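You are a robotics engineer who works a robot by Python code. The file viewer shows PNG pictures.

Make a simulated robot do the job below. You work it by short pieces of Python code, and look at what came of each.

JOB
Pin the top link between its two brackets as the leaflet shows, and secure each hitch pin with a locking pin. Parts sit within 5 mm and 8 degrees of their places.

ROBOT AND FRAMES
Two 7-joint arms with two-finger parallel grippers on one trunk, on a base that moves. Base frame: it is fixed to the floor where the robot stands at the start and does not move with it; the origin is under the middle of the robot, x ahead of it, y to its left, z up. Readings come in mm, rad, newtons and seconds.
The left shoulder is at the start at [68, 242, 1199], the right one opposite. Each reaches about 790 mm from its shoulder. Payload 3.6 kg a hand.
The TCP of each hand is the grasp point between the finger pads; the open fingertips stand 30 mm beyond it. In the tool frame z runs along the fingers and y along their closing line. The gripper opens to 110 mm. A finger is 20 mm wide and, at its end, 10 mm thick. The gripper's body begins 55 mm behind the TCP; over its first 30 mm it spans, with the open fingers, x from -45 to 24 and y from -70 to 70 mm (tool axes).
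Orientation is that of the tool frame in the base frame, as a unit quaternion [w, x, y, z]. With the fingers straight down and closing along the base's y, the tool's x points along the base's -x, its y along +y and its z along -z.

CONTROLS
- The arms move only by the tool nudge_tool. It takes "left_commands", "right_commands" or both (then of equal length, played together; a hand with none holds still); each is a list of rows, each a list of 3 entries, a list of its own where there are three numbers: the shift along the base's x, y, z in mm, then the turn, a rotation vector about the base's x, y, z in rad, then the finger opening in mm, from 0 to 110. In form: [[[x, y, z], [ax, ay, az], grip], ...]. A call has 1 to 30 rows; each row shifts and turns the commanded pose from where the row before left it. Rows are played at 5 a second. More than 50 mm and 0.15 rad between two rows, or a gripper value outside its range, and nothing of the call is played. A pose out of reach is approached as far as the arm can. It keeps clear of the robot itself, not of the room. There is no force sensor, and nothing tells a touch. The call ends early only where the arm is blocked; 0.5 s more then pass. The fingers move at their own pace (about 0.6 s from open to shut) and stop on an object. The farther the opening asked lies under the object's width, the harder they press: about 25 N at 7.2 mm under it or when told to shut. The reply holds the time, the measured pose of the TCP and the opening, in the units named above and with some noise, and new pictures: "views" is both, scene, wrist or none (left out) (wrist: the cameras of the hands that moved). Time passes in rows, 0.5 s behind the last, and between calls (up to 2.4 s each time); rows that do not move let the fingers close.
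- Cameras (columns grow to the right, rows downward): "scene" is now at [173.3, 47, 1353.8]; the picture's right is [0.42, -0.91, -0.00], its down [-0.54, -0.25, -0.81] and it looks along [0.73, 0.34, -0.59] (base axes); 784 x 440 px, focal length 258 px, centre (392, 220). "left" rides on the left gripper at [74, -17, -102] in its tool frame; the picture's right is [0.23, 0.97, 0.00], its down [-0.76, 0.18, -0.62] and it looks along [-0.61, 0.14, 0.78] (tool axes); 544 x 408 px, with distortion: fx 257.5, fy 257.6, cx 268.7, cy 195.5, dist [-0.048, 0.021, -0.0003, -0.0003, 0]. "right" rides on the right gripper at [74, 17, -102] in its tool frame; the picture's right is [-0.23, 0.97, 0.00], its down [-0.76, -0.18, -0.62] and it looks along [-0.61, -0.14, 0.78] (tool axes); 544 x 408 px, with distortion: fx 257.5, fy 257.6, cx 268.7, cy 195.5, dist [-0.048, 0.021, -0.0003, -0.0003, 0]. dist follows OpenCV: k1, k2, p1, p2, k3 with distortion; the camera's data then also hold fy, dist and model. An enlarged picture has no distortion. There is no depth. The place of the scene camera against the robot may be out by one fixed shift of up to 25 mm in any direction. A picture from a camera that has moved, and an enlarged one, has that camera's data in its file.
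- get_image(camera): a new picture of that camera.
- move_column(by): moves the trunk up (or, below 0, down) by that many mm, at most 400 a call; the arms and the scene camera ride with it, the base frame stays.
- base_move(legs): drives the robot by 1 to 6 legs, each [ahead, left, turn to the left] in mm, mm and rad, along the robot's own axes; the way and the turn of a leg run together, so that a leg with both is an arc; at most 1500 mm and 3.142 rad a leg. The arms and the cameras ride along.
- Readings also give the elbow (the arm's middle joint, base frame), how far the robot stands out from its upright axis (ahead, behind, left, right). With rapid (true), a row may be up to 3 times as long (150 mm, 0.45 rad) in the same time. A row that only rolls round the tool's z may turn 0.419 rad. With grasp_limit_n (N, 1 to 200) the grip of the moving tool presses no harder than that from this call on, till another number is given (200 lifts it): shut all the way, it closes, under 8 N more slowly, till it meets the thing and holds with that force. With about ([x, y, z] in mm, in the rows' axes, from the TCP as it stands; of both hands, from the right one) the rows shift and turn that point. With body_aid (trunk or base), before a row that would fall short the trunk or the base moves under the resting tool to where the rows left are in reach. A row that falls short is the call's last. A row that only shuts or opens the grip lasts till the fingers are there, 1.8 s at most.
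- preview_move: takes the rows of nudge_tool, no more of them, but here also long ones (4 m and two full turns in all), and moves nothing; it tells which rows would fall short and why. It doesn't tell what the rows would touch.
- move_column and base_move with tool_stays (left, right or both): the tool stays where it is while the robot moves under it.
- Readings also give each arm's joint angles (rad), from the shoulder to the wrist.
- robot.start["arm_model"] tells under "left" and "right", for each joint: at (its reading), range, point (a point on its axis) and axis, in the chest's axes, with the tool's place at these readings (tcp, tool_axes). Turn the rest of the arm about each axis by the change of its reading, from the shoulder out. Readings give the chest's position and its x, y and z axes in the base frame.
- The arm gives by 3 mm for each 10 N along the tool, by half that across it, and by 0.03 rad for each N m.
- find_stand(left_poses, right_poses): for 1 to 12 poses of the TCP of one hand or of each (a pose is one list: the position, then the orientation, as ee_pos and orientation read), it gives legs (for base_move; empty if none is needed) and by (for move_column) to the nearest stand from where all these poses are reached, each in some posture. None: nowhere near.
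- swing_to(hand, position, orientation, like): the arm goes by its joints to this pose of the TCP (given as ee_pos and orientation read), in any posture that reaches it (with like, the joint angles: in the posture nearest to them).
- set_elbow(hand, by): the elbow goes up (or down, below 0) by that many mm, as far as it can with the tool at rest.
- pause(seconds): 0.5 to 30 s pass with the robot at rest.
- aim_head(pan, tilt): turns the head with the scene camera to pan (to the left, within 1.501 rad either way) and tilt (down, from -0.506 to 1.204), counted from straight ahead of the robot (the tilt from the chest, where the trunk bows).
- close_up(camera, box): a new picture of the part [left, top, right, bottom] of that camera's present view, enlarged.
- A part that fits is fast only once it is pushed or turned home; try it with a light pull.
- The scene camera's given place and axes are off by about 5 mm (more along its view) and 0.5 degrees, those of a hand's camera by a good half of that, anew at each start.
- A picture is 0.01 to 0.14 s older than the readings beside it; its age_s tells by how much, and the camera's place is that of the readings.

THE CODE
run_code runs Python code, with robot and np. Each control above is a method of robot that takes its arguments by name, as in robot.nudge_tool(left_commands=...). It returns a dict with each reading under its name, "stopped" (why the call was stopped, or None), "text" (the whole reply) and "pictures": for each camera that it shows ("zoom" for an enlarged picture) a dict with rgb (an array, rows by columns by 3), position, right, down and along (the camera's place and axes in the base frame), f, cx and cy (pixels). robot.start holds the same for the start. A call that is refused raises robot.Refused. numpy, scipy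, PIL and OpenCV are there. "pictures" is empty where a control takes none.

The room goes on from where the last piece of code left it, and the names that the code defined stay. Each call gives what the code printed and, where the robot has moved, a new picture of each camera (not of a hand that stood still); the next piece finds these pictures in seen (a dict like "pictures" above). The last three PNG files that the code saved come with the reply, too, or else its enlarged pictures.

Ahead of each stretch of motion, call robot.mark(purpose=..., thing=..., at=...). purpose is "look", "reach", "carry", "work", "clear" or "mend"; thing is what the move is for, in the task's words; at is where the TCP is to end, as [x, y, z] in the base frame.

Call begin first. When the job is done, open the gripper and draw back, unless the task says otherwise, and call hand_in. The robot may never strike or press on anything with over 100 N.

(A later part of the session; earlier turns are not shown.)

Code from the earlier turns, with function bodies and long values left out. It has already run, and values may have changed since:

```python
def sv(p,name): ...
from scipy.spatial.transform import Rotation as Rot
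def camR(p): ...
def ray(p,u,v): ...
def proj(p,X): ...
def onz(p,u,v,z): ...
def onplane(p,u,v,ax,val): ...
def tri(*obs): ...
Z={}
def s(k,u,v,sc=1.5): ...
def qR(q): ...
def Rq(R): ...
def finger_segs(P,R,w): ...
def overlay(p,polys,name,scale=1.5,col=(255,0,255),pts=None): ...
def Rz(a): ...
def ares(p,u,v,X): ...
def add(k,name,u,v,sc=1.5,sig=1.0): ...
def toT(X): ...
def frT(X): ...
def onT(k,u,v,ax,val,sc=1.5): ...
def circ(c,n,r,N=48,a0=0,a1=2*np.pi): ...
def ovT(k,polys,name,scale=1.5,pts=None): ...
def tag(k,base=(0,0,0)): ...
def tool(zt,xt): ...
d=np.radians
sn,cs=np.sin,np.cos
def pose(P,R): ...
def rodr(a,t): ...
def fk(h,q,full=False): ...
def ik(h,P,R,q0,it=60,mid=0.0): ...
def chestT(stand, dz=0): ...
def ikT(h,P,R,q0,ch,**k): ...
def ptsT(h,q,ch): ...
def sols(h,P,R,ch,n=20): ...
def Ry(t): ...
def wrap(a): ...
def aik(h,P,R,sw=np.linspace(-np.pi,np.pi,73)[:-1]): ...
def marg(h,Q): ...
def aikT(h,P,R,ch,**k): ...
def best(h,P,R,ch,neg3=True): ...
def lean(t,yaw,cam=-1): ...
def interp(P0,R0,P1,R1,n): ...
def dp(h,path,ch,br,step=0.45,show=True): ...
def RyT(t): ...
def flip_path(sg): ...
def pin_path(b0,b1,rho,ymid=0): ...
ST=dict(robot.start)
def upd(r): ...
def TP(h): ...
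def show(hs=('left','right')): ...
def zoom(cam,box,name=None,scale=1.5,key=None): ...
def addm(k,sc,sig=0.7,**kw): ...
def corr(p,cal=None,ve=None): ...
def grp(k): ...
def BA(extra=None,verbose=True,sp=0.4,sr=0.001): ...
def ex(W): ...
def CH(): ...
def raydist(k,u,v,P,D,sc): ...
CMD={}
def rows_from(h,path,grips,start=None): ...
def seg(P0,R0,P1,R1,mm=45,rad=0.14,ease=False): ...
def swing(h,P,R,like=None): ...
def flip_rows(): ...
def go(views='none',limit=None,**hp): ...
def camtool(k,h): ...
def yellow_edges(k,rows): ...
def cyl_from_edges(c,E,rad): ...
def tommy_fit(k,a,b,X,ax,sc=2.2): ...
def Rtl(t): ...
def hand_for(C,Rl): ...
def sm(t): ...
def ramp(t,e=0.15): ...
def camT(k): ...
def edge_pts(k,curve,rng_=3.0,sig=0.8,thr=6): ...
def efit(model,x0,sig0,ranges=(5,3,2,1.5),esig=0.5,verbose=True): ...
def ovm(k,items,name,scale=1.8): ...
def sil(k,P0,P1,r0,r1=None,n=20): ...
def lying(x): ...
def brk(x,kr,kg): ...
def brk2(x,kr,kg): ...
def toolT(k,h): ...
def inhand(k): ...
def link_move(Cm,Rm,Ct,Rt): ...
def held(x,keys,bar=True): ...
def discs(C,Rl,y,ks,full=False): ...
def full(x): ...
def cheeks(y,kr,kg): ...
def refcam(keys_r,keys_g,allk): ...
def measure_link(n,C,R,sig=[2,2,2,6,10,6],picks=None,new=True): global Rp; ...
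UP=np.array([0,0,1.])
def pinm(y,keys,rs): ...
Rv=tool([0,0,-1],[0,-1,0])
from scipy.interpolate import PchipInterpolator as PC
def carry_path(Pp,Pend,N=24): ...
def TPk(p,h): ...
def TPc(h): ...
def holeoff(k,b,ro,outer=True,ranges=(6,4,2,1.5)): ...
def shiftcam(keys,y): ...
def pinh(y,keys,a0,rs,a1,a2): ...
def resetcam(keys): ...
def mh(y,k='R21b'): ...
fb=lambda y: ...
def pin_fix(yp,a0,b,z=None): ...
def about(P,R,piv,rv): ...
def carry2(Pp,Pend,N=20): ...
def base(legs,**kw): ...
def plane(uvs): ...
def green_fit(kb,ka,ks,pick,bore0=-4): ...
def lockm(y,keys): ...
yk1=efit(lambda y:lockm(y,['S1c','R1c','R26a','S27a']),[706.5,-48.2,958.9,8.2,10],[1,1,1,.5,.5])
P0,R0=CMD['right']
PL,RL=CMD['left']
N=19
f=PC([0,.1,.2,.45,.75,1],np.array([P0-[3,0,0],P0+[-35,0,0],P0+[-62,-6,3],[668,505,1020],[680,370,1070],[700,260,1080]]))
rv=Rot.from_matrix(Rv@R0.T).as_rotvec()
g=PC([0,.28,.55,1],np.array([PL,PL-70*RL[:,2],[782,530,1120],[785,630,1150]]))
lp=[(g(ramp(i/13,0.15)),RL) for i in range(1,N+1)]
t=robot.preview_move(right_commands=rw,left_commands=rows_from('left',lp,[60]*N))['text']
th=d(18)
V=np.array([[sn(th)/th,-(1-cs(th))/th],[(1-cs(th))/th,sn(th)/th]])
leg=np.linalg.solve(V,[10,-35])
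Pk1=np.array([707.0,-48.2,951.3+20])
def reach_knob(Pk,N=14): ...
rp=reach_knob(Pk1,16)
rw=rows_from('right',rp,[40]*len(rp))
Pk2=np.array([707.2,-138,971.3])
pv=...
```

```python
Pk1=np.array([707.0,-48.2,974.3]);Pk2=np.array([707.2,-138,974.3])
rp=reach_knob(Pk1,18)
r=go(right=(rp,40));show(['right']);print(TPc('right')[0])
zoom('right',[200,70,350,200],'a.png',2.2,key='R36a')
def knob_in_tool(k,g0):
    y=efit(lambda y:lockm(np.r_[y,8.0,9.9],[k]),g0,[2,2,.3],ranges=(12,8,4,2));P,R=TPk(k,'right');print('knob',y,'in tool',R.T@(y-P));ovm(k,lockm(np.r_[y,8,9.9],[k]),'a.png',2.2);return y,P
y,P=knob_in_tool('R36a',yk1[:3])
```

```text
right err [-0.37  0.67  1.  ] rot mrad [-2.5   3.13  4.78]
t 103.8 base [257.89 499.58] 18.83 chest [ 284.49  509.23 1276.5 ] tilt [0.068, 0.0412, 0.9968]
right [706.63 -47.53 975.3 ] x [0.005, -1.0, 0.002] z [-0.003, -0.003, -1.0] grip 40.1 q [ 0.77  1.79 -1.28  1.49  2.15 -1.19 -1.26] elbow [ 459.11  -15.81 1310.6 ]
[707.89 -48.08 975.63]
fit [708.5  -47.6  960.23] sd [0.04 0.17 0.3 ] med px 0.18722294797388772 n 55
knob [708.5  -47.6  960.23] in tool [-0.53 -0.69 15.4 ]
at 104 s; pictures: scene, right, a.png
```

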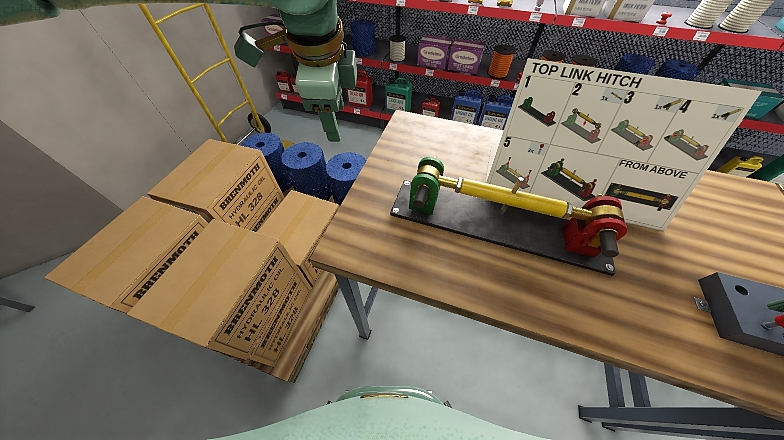

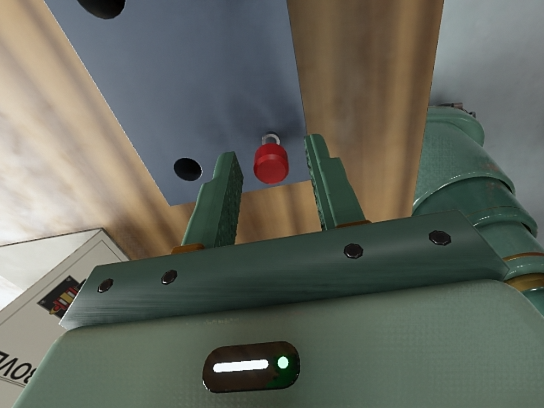

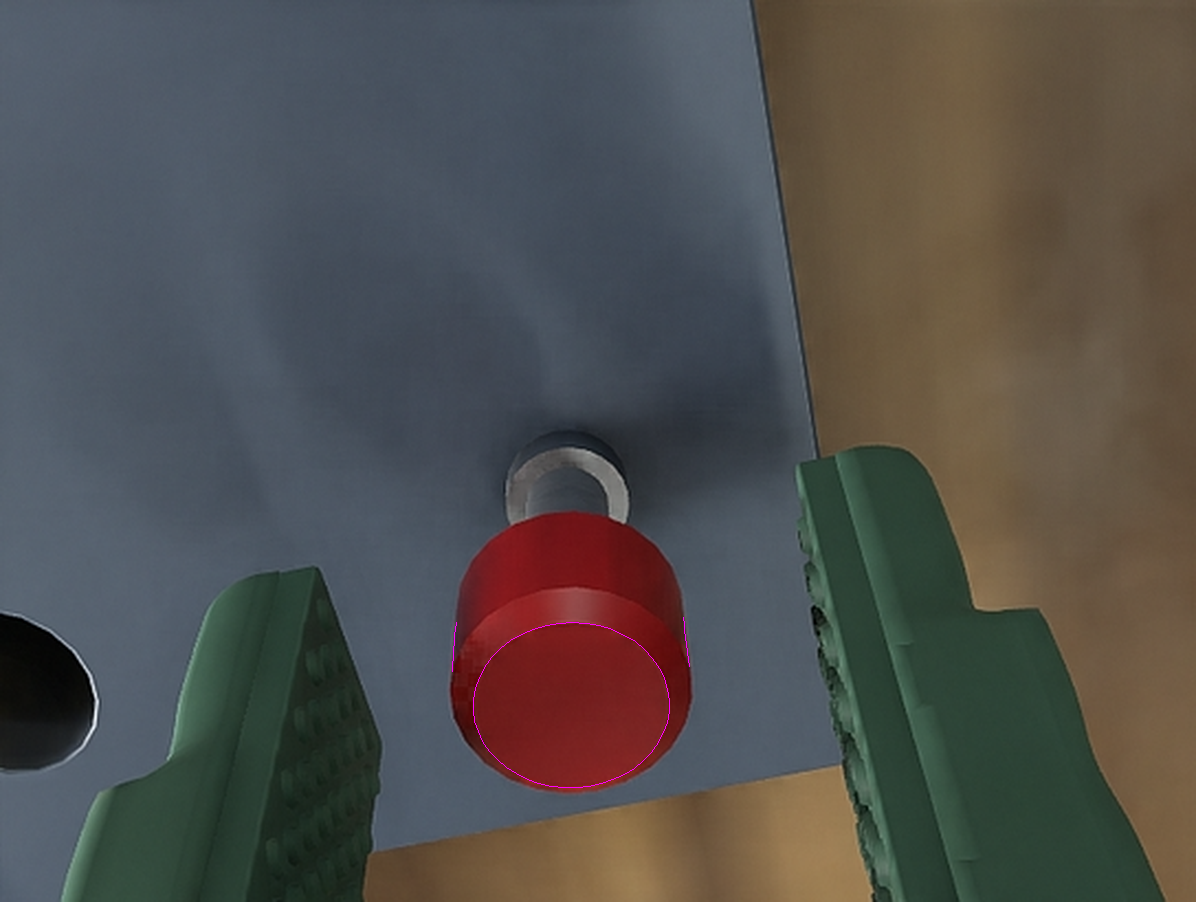

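```python
P0,R0=CMD['right']
r=go(right=([(P0,R0)],0));print(ST['right_grip_width'],TPc('right')[0]);zoom('right',[200,70,350,200],key='R37a')
robot.mark(purpose='carry',thing='locking pin',at=frT([851,231.5,1049]).tolist())
r=go(right=([(P0+[0,0,z_],R0) for z_ in(2,7,16,28,42,54)],0));show(['right']);print(TPc('right')[0])
zoom('right',[220,85,330,195],'a.png',2.2,key='R38a');zoom('scene',[720,250,784,330],'b.png',1.8,key='S38a');
```

```text
right err [-0.38  1.08  0.8 ] rot mrad [-2.49  3.13 -2.4 ]
18.4 [707.48 -47.48 974.36]
right err [-0.61  0.52 -1.  ] rot mrad [-2.18  5.94 -2.4 ]
t 106.3 base [257.89 499.58] 18.83 chest [ 284.68  509.18 1276.5 ] tilt [0.0682, 0.0412, 0.9968]
right [ 706.39  -47.68 1027.3 ] x [-0.002, -1.0, 0.002] z [-0.006, -0.002, -1.0] grip 18.4 q [ 0.78  1.87 -1.18  1.54  2.21 -1.34 -1.2 ] elbow [ 443.67  -13.33 1333.4 ]
[ 707.57  -47.94 1026.78]
at 106 s; pictures: scene, right, a.png, b.png
```

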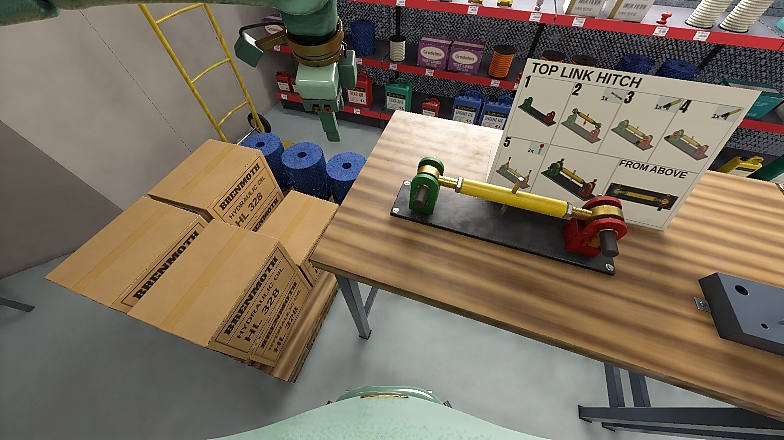

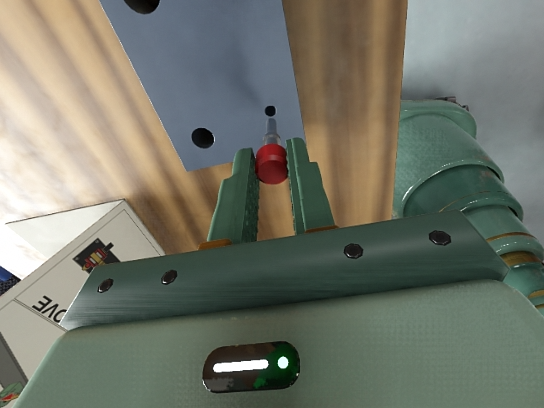

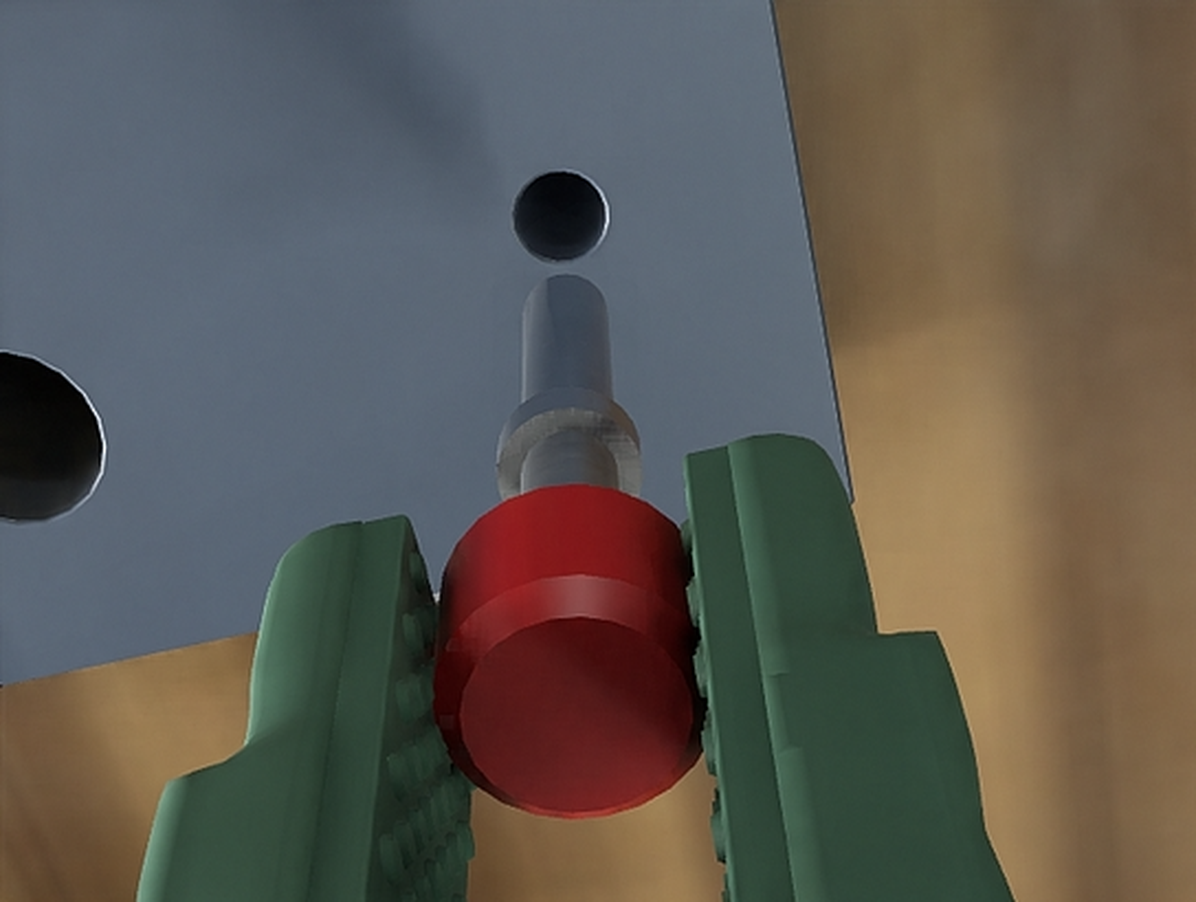

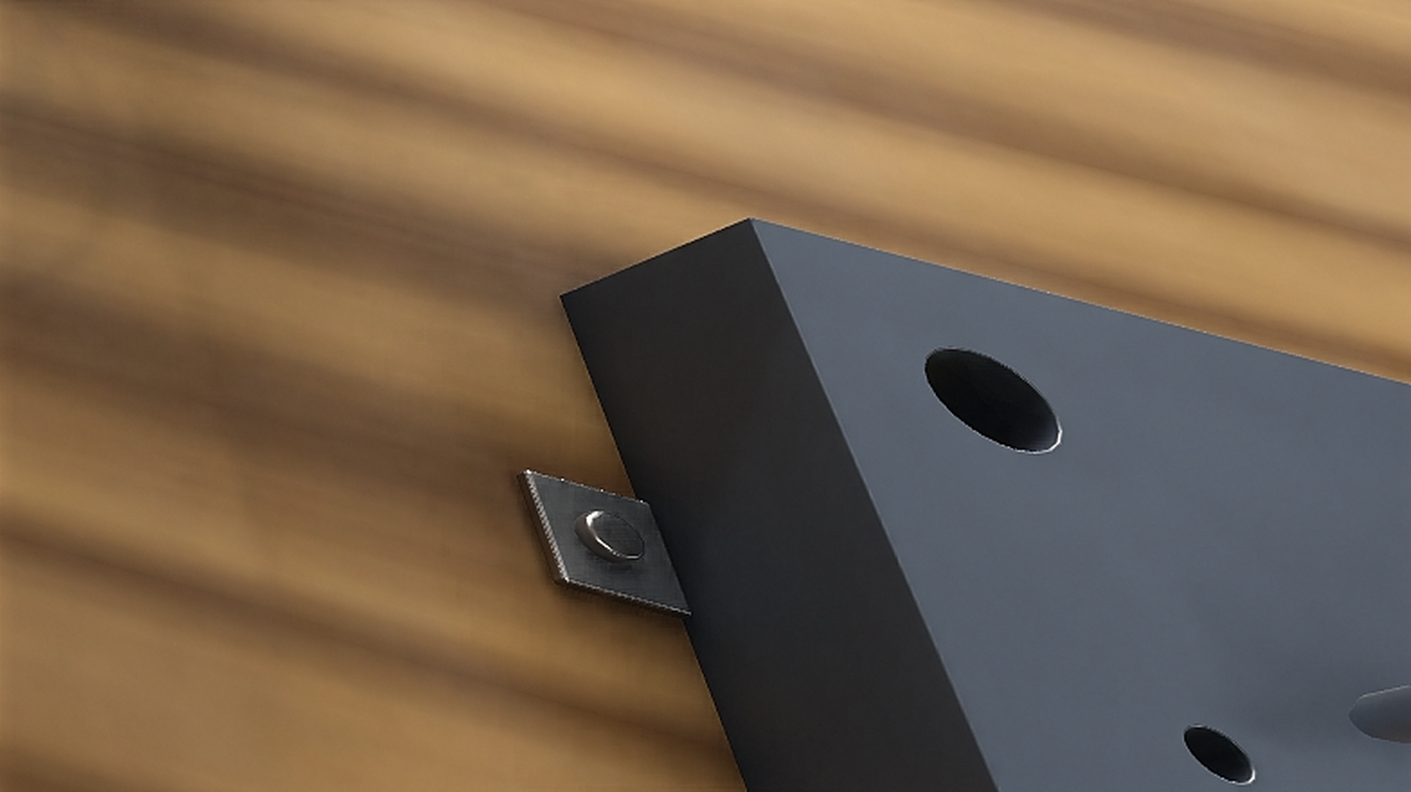

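```python
o,dd=ray(camT('S38a'),1356/1.8,713/1.8);t=((np.array([707.1,-48.2])-o[:2])@dd[:2])/(dd[:2]@dd[:2]);print('tip',o+t*dd)
def lock_inhand(k,x0=[0,0,14.4,0,0]):
    P,R=TPk(k,'right')
    def m(x):
        T=P+R@x[:3];ax=R@np.array([x[3]/1000,x[4]/1000,1])
        return [(k,circ(T,ax,8.0)),(k,circ(T+2*ax,ax,9.9,20,d(-30),d(30)))][:1]+sil(k,T+4*ax,T+13*ax,9.9,n=8)+sil(k,T+50*ax,T+68*ax,3.95,n=20)+[(k,np.array([T+41.3*ax+6*(cs(a)*R[:,0]+sn(a)*R[:,1]) for a in np.linspace(-.8,1.2,20)])),(k,np.array([T+16*ax+9.9*(cs(a)*R[:,0]+sn(a)*R[:,1]) for a in np.linspace(-.8,1.2,20)]))]
    x=efit(m,x0,[1,1,.5,15,15],ranges=(10,6,3,2));return x,m(x)
xk,it=lock_inhand('R38a');ovm('R38a',it,'a.png',2.2)
XH={'r':np.array([851.2,231.5,992.0]),'g':np.array([851.2,591.05,988.9])}
P0,R0=CMD['right'];Ph=np.array([851.2,231.5,1112]);N=14
f=PC([0,.3,.65,1],np.array([P0,[730,10,1095],[835,150,1122],Ph]))
rp=[(f(ramp(i/N,0.2)),Rv) for i in range(1,N+1)]
for P,R in rp: print(P)
print(max(np.linalg.norm(x[0]) for x in rows_from('right',rp,[0]*N)))
```

```text
tip [710.61 -46.29 939.9 ]
fit [ -0.23   0.11  13.56 -14.79  -9.14] sd [0.17 0.05 0.26 1.84 0.84] med px 0.3459632032868063 n 125
[ 707.09  -46.52 1032.89]
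[ 708.39  -40.28 1046.26]
[ 713.39  -26.53 1066.48]
[ 722.11   -6.93 1085.03]
[ 733.31   16.04 1097.48]
[ 759.18   49.52 1107.4 ]
[ 794.16   89.99 1115.63]
[ 824.34  128.87 1120.85]
[ 837.24  158.31 1121.99]
[ 843.43  182.83 1121.51]
[ 848.07  204.54 1119.71]
[ 850.54  220.8  1116.35]
[ 851.16  229.04 1113.24]
[ 851.2  231.5 1112. ]
54.131857219007884
at 106 s; pictures: a.png
```

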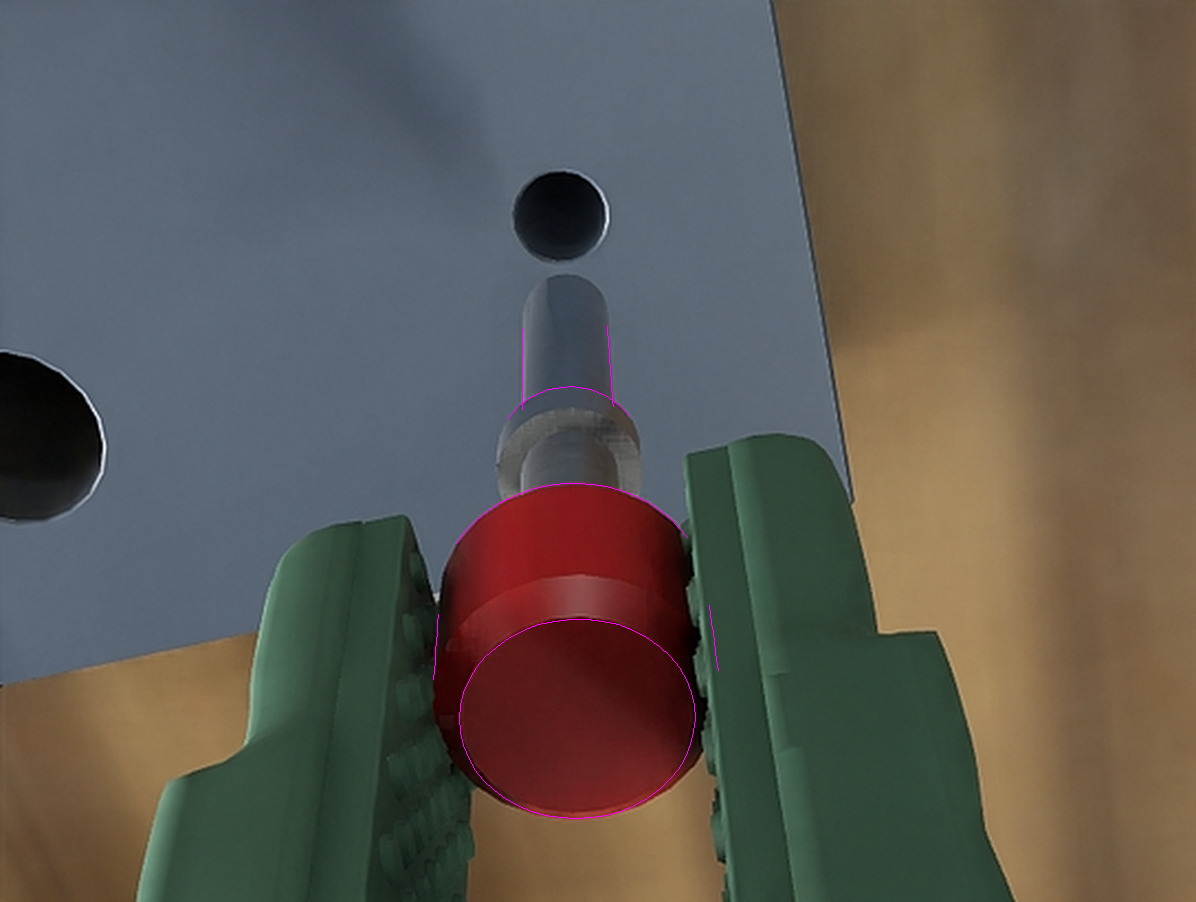

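```python
import inspect
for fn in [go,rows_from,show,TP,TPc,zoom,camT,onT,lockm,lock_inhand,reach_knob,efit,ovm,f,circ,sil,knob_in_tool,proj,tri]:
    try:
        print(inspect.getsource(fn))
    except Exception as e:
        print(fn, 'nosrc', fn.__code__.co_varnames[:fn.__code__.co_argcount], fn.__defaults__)
print(CMD)
show()
N=17
rp=[(f(ramp(i/N,0.2)),Rv) for i in range(1,N+1)]
for p,_ in rp: print(np.round(p,1))
```

```text
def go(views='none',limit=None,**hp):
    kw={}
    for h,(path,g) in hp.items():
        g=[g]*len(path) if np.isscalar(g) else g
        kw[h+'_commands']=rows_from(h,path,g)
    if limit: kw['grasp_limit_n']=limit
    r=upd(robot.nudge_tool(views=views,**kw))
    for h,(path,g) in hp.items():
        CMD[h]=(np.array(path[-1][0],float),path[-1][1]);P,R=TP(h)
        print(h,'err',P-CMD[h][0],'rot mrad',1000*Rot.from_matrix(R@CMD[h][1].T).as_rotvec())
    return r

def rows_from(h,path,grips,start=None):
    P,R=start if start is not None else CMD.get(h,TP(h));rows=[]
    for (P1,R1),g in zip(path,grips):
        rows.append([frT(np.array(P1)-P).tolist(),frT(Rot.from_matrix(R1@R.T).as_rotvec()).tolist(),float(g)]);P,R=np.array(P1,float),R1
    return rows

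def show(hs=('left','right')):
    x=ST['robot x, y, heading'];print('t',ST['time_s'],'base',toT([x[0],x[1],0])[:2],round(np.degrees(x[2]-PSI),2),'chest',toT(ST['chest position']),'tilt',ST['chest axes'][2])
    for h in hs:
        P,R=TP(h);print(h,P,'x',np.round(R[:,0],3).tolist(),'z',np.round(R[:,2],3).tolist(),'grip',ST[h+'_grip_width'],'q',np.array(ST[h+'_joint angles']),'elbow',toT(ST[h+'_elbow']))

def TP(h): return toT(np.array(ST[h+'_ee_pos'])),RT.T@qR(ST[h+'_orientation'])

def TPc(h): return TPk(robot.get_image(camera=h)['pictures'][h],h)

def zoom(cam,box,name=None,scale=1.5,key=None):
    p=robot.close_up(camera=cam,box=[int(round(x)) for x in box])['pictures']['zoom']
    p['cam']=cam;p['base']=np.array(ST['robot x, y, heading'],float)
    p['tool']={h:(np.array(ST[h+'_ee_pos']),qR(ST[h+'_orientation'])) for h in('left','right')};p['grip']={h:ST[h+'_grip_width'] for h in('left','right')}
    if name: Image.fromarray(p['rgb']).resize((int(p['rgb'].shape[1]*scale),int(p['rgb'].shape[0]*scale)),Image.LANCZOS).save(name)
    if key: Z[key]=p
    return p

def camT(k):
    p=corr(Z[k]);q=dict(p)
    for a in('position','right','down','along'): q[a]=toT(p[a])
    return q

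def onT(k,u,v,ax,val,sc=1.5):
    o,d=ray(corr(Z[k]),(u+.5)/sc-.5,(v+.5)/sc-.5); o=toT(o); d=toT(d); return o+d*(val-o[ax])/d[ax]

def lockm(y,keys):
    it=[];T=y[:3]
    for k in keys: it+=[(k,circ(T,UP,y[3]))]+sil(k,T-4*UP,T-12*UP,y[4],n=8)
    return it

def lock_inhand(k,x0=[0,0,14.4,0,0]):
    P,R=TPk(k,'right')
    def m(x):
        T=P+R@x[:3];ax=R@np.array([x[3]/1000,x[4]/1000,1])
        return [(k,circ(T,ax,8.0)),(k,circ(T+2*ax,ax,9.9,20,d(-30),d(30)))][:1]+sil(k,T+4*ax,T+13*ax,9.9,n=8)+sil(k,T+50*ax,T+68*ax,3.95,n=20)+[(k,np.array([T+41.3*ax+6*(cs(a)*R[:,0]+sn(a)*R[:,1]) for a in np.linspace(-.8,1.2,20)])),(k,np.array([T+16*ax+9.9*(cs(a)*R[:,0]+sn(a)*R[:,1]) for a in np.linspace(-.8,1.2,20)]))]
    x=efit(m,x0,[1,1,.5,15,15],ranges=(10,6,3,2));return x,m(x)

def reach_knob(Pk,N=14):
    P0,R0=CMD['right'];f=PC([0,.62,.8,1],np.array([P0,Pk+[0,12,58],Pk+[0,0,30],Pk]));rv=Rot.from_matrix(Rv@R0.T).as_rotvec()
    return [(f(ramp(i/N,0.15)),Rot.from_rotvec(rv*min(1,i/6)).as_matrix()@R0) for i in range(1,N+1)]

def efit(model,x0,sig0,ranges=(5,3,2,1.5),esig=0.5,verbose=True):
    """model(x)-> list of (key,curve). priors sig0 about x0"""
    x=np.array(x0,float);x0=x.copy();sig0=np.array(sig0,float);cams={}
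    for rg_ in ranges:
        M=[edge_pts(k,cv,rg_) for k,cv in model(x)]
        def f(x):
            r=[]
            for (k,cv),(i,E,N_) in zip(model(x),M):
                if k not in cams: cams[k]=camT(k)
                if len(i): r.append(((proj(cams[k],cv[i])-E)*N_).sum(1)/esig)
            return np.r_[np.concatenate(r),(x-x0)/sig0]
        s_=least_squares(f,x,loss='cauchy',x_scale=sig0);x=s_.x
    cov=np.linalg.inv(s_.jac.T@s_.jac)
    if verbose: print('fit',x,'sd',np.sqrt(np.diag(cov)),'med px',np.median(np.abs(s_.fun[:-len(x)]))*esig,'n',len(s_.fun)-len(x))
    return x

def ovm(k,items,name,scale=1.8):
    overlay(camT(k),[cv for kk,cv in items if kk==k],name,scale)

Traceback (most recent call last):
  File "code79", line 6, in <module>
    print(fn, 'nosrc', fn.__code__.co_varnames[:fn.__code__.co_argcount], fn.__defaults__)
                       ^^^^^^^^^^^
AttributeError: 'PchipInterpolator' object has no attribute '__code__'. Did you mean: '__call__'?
at 106 s; pictures: none, as the robot has not moved
```

```python
print(CMD)
show()
N=17
rp=[(f(ramp(i/N,0.2)),Rv) for i in range(1,N+1)]
pp=np.array([CMD['right'][0]]+[p for p,_ in rp])
print(np.round(pp,1)); print(np.linalg.norm(np.diff(pp,axis=0),axis=1))
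p=zoom('scene',[0,0,784,440],'s.png',1.5,'S39')
p=zoom('right',[0,0,544,408],'r.png',1.5,'R39')
```

```text
{'right': (array([ 707. ,  -48.2, 1028.3]), array([[ 0., -1., -0.],
       [-1.,  0.,  0.],
       [-0., -0., -1.]])), 'left': (array([ 736.76,  757.19, 1148.4 ]), array([[-0.31,  0.92,  0.23],
       [ 0.95,  0.29,  0.1 ],
       [ 0.02,  0.25, -0.97]]))}
t 106.3 base [257.89 499.58] 18.83 chest [ 284.68  509.18 1276.5 ] tilt [0.0682, 0.0412, 0.9968]
left [ 738.49  757.1  1148.9 ] x [-0.31, 0.95, 0.025] z [0.233, 0.102, -0.967] grip 59.6 q [ 1.96  0.38 -1.81  1.54  2.1  -1.63  0.05] elbow [ 470.06  918.89 1359.7 ]
right [ 706.39  -47.68 1027.3 ] x [-0.002, -1.0, 0.002] z [-0.006, -0.002, -1.0] grip 18.4 q [ 0.78  1.87 -1.18  1.54  2.21 -1.34 -1.2 ] elbow [ 443.67  -13.33 1333.4 ]
[[ 707.   -48.2 1028.3]
 [ 707.   -47.1 1031.4]
 [ 707.7  -43.2 1040.6]
 [ 710.1  -34.9 1055.2]
 [ 715.7  -21.2 1072.5]
 [ 723.3   -4.4 1086.8]
 [ 732.4   14.5 1096.9]
 [ 751.8   40.7 1105.2]
 [ 779.5   73.  1112.5]
 [ 808.   106.7 1118.2]
 [ 829.2  136.9 1121.5]
 [ 837.6  159.8 1122. ]
 [ 842.8  180.1 1121.6]
 [ 846.9  198.5 1120.4]
 [ 849.7  214.3 1118. ]
 [ 850.9  224.5 1115.1]
 [ 851.2  229.9 1112.9]
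 [ 851.2  231.5 1112. ]]
[ 3.31 10.01 16.92 22.8  23.33 23.23 33.65 43.27 44.41 37.05 24.46 20.9  18.91 16.22 10.68  5.83  1.86]
at 106 s; pictures: s.png, r.png
```

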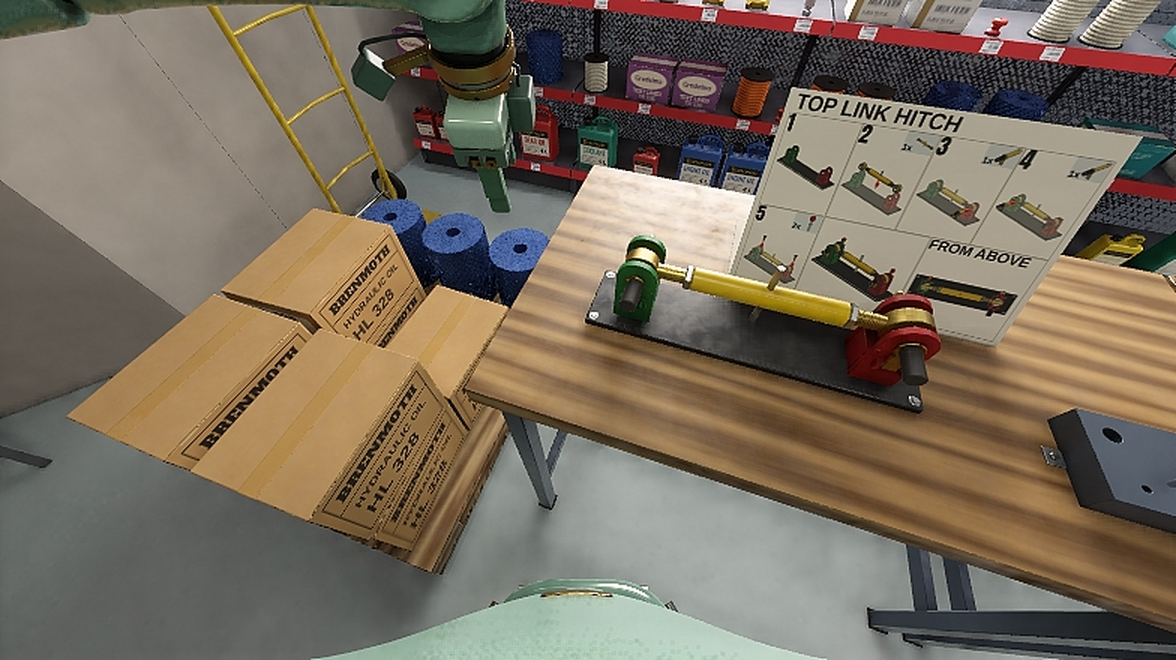

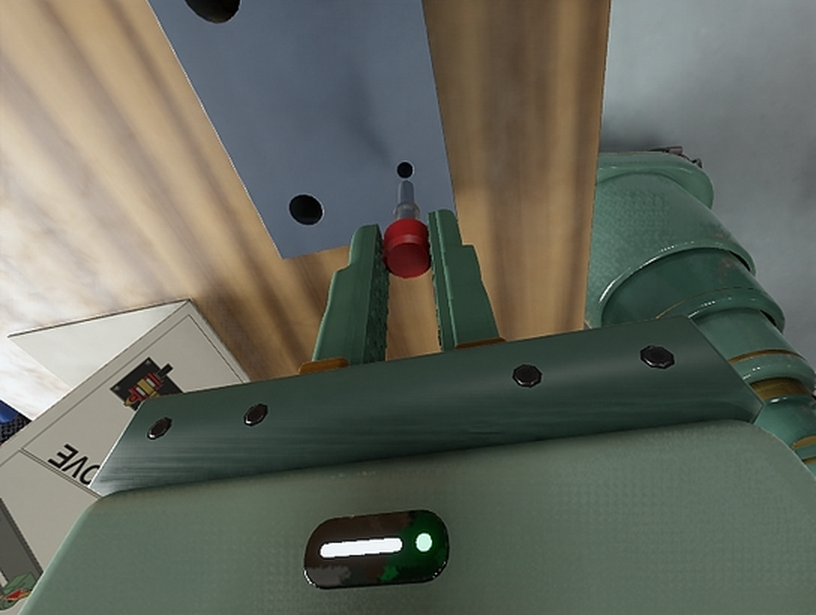

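```python
print(onT('S39',793,88,1,451),onT('S39',1145,135,1,33),onT('S39',997,345,2,880))
r=robot.preview_move(right_commands=rows_from('right',rp,[0]*N));print(r['text'])
```

```text
[1071.7   451.   1141.22] [1067.97   33.   1145.75] [924.97  27.19 880.  ]
every row is in reach
at 106 s; pictures: scene
```

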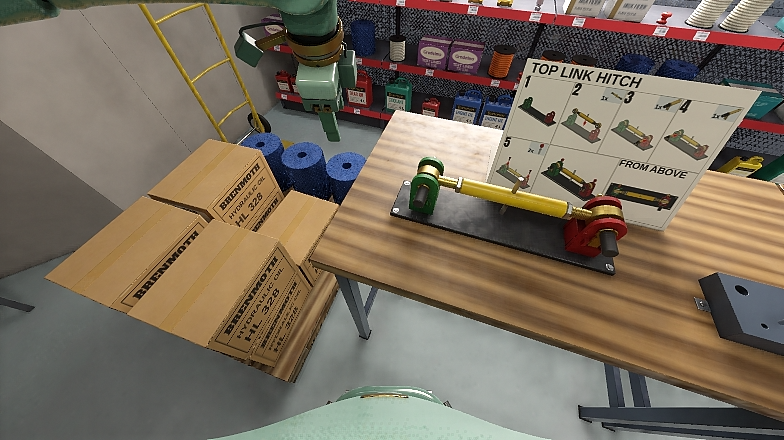

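```python
robot.mark(purpose='carry',thing='locking pin',at=frT(np.array([851.2,231.5,1047])).tolist())
r=go(right=(rp,0));print(r['stopped']);show(('right',));print(TPc('right'))
zoom('right',[200,60,340,195],'a.png',2,'R40')
zoom('scene',[560,130,680,250],'b.png',1.5,'S40')
```

```text
right err [ 0.54 -0.97 -0.8 ] rot mrad [-2.18  5.94 -2.4 ]
None
t 110.2 base [257.89 499.58] 18.83 chest [ 283.16  507.89 1279.8 ] tilt [0.0664, 0.0403, 0.997]
right [ 851.74  230.53 1111.2 ] x [-0.002, -1.0, 0.002] z [-0.006, -0.002, -1.0] grip 18.4 q [ 1.15  1.05 -0.76  1.51  2.26 -2.48  0.04] elbow [ 615.03   91.82 1214.  ]
(array([ 851.77,  231.32, 1112.16]), array([[-0.  , -1.  , -0.01],
       [-1.  ,  0.  , -0.  ],
       [ 0.  ,  0.  , -1.  ]]))
at 110 s; pictures: scene, right, a.png, b.png
```

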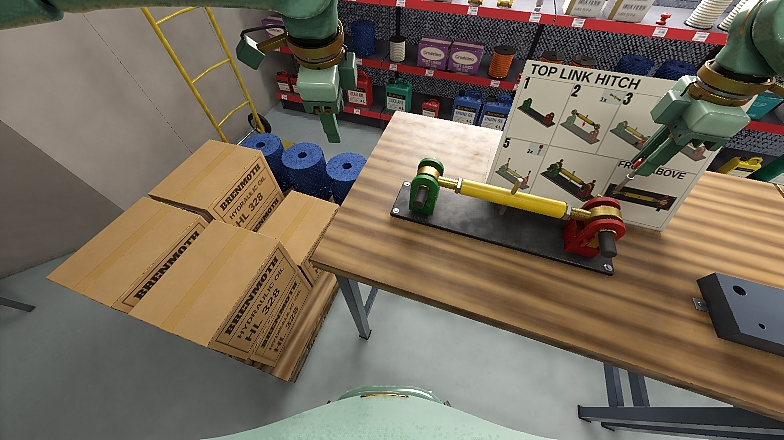

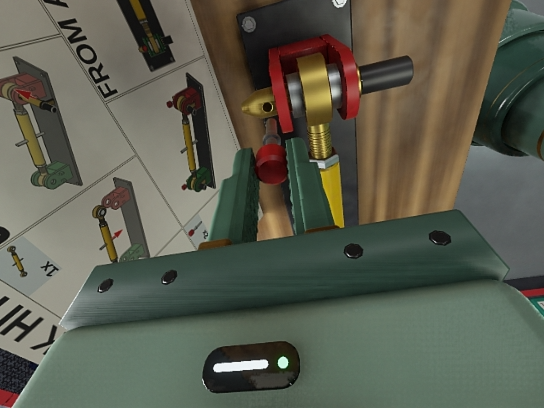

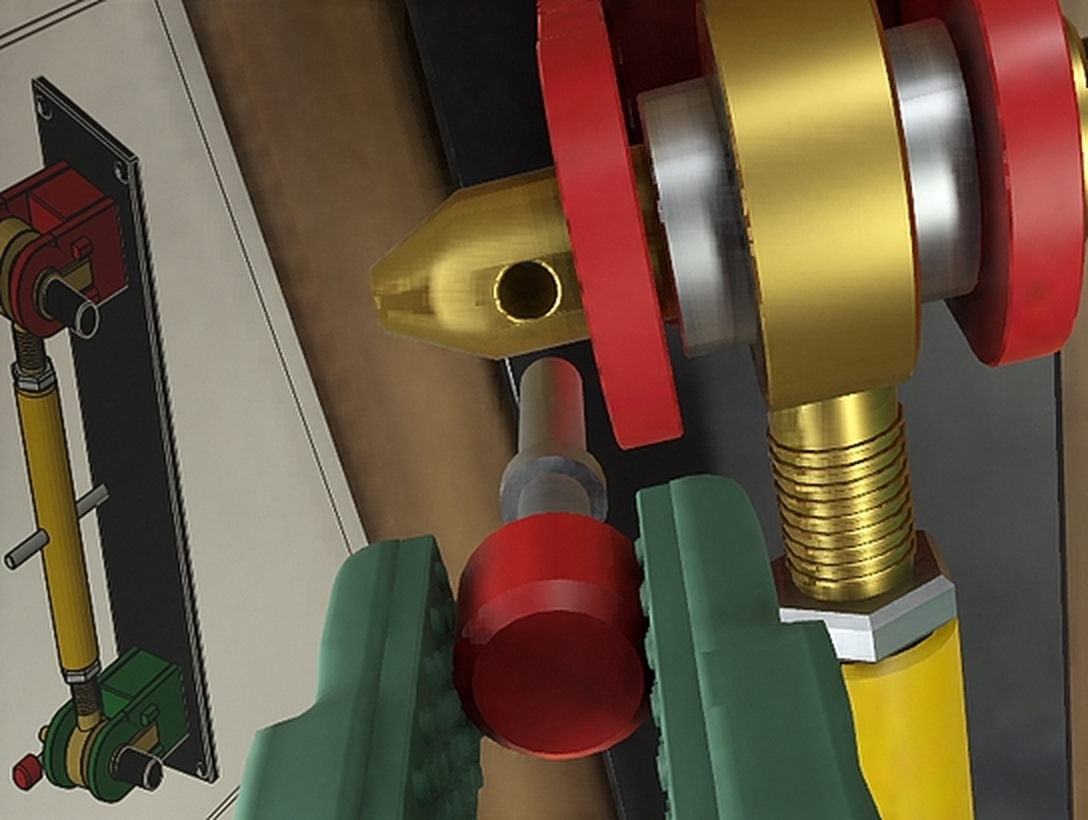

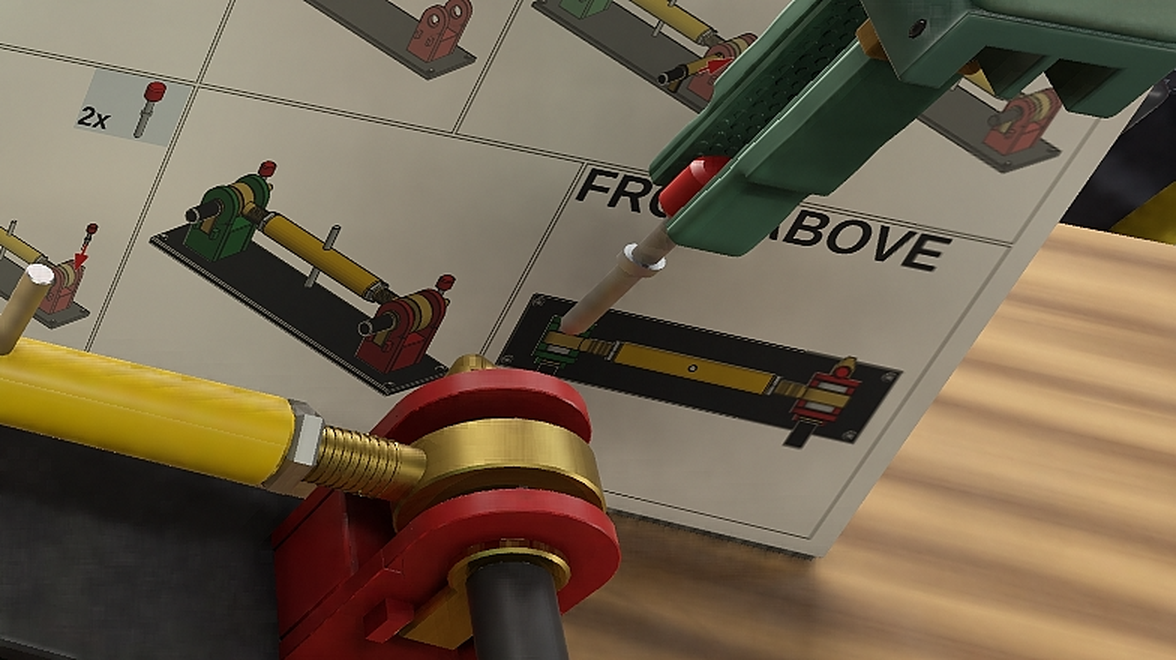

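```python
zoom('right',[232,78,312,138],'a.png',2,'R41')
zoom('right',[220,85,330,195],None,2,'R42')
x,items=lock_inhand('R42');ovm('R42',items,'b.png',2.2)
P,R=TPk('R42','right');print(P,R)
T=P+R@x[:3];ax=R@np.array([x[3]/1000,x[4]/1000,1]);print('top',T,'tip',T+72*ax)
print(onT('R40',528,291,2,992.5,2))
print(Z['R41']['rgb'].shape, camT('R41')['position'])
```

```text
fit [ -1.37  -0.21  15.79 -11.68  -3.99] sd [0.11 0.03 0.18 1.14 0.73] med px 0.31492320249054934 n 137
[ 851.77  231.32 1112.16] [[-0.   -1.   -0.01]
 [-1.    0.   -0.  ]
 [ 0.    0.   -1.  ]]
top [ 851.9   232.64 1096.36] tip [ 851.82  233.23 1024.36]
[854.54 231.53 992.5 ]
(410, 544, 3) [ 835.98  154.79 1217.49]
at 110 s; pictures: a.png, b.png
```

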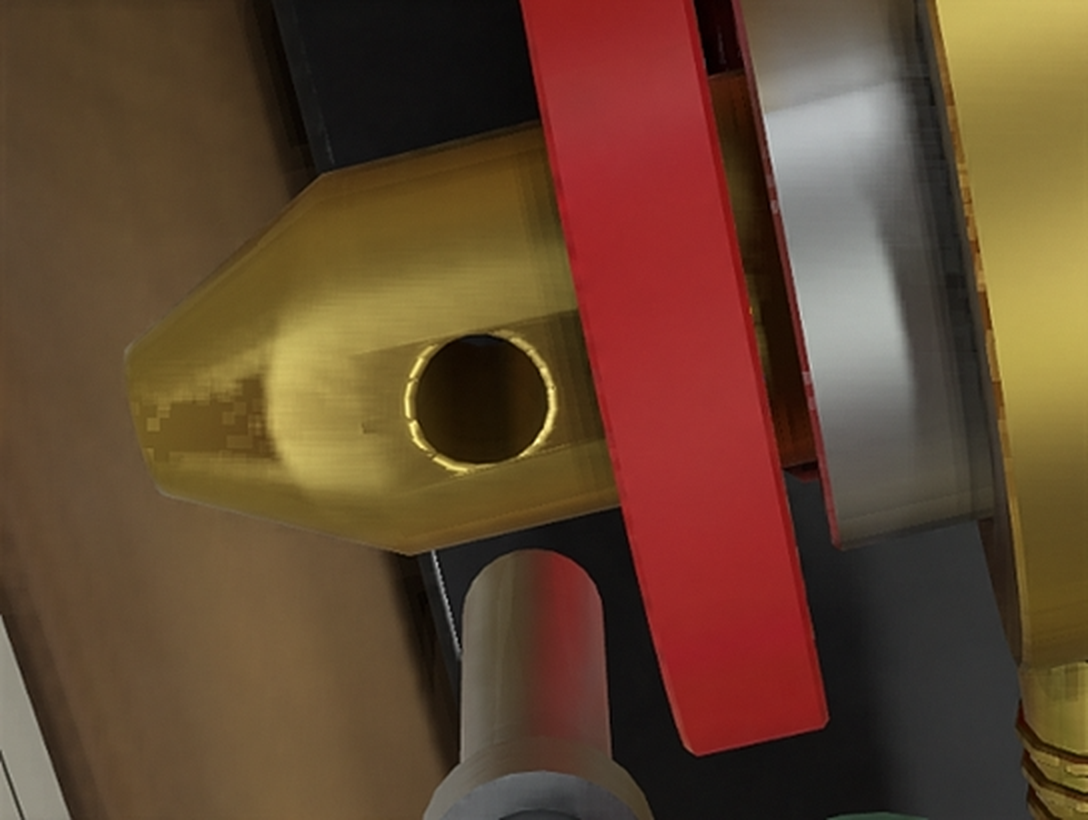

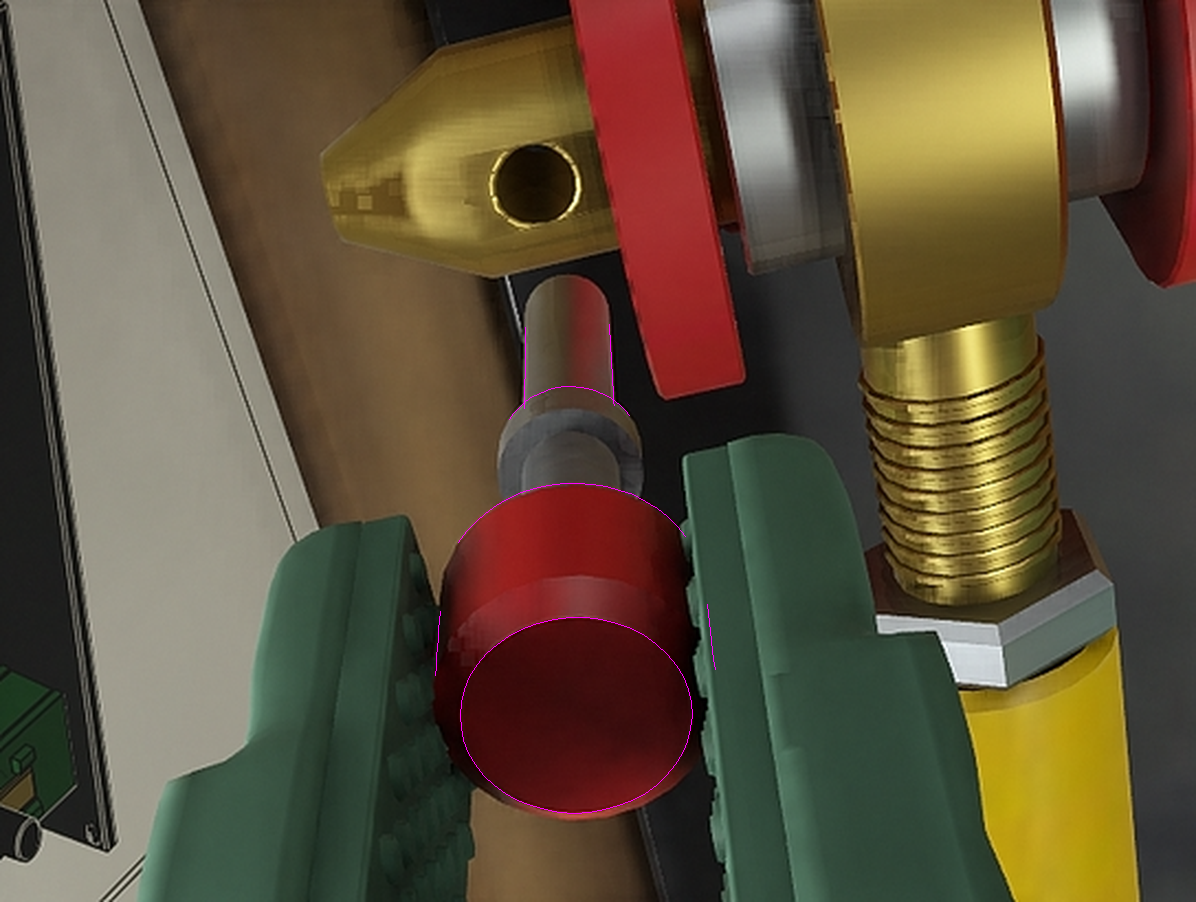

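```python
zoom('right',[232,30,372,135],None,2,'R43')
def pinm(x,keys,r=12.5,b0=231.5):
    # x: da, db, dz of bracket; hole a, hole angle, hole radius, pin radius
    it=[];C=np.array([0,b0+x[1],979.9+x[2]])
    for k in keys:
        it+=sil(k,C+[848+x[0],0,0],C+[858+x[0],0,0],x[6],n=10)
        t=np.linspace(0,2*np.pi,40);u=x[5]*np.cos(t);v=x[5]*np.sin(t);w=np.sqrt(x[6]**2-v*v);c,s=np.cos(x[4]/1000),np.sin(x[4]/1000)
        it.append((k,C+np.c_[x[3]+u,c*v+s*w,-s*v+c*w]))
    return it
for (u,v) in[(480,399),(417,402),(548,395),(480,336),(480,463)]: print(onT('R41',u,v,2,992.5,2))
for (u,v) in[(325,173),(540,121),(410,554),(615,509),(125,355),(160,494)]: print('sil',onT('R41',u,v,2,980,2))
for (u,v) in[(560,220),(582,325),(600,420),(731,220),(752,330),(768,420)]: print('cheek',onT('R41',u,v,2,1009.7,2))
```

```text
[854.55 231.43 992.5 ]
[858.59 230.67 992.5 ]
[850.18 232.2  992.5 ]
[853.6  227.47 992.5 ]
[855.54 235.53 992.5 ]
sil [862.05 218.77 980.  ]
sil [847.5  218.86 980.  ]
sil [862.96 245.21 980.  ]
sil [848.17 245.39 980.  ]
sil [878.43 227.16 980.  ]
sil [878.91 236.97 980.  ]
cheek [ 846.15  216.49 1009.7 ]
cheek [ 846.21  222.69 1009.7 ]
cheek [ 846.38  228.48 1009.7 ]
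cheek [ 836.45  218.79 1009.7 ]
cheek [ 836.44  225.32 1009.7 ]
cheek [ 836.5   230.83 1009.7 ]
at 110 s; pictures: 287_zoom.png
```

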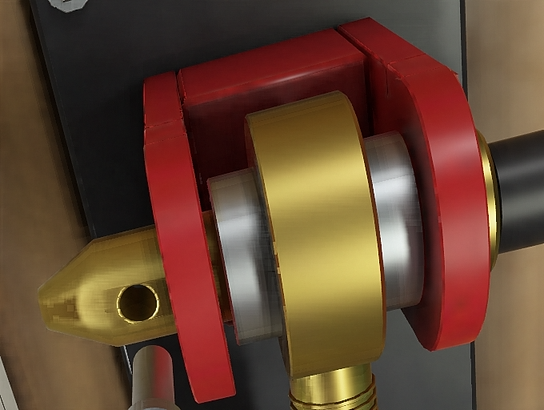

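```python
P0=CMD['right'][0];P1=P0+[2.7,-1.2,-27]
path=[(P0+(P1-P0)*[min(1,s*1.6),min(1,s*1.6),s],Rv) for s in [ramp(i/5,0.25) for i in range(1,6)]]
r=go(right=(path,0));print(r['stopped']);print(TPc('right')[0])
zoom('right',[232,98,312,158],'a.png',2,'R44')
zoom('scene',[575,160,655,220],'b.png',1.5,'S44')
zoom('right',[220,85,330,195],None,2,'R45')
x,items=lock_inhand('R45');P,R=TPk('R45','right')
T=P+R@x[:3];ax=R@np.array([x[3]/1000,x[4]/1000,1]);print('top',T,'tip',T+72*ax)
```

```text
right err [-0.51 -1.99 -0.8 ] rot mrad [-2.18  5.94 -2.4 ]
None
[ 853.27  229.69 1085.42]
fit [ -1.38  -0.2   15.81 -11.58  -5.06] sd [0.11 0.03 0.18 1.11 0.73] med px 0.2936683000366147 n 137
top [ 853.37  231.02 1069.61] tip [853.25 231.59 997.61]
at 111 s; pictures: scene, right, a.png, b.png
```

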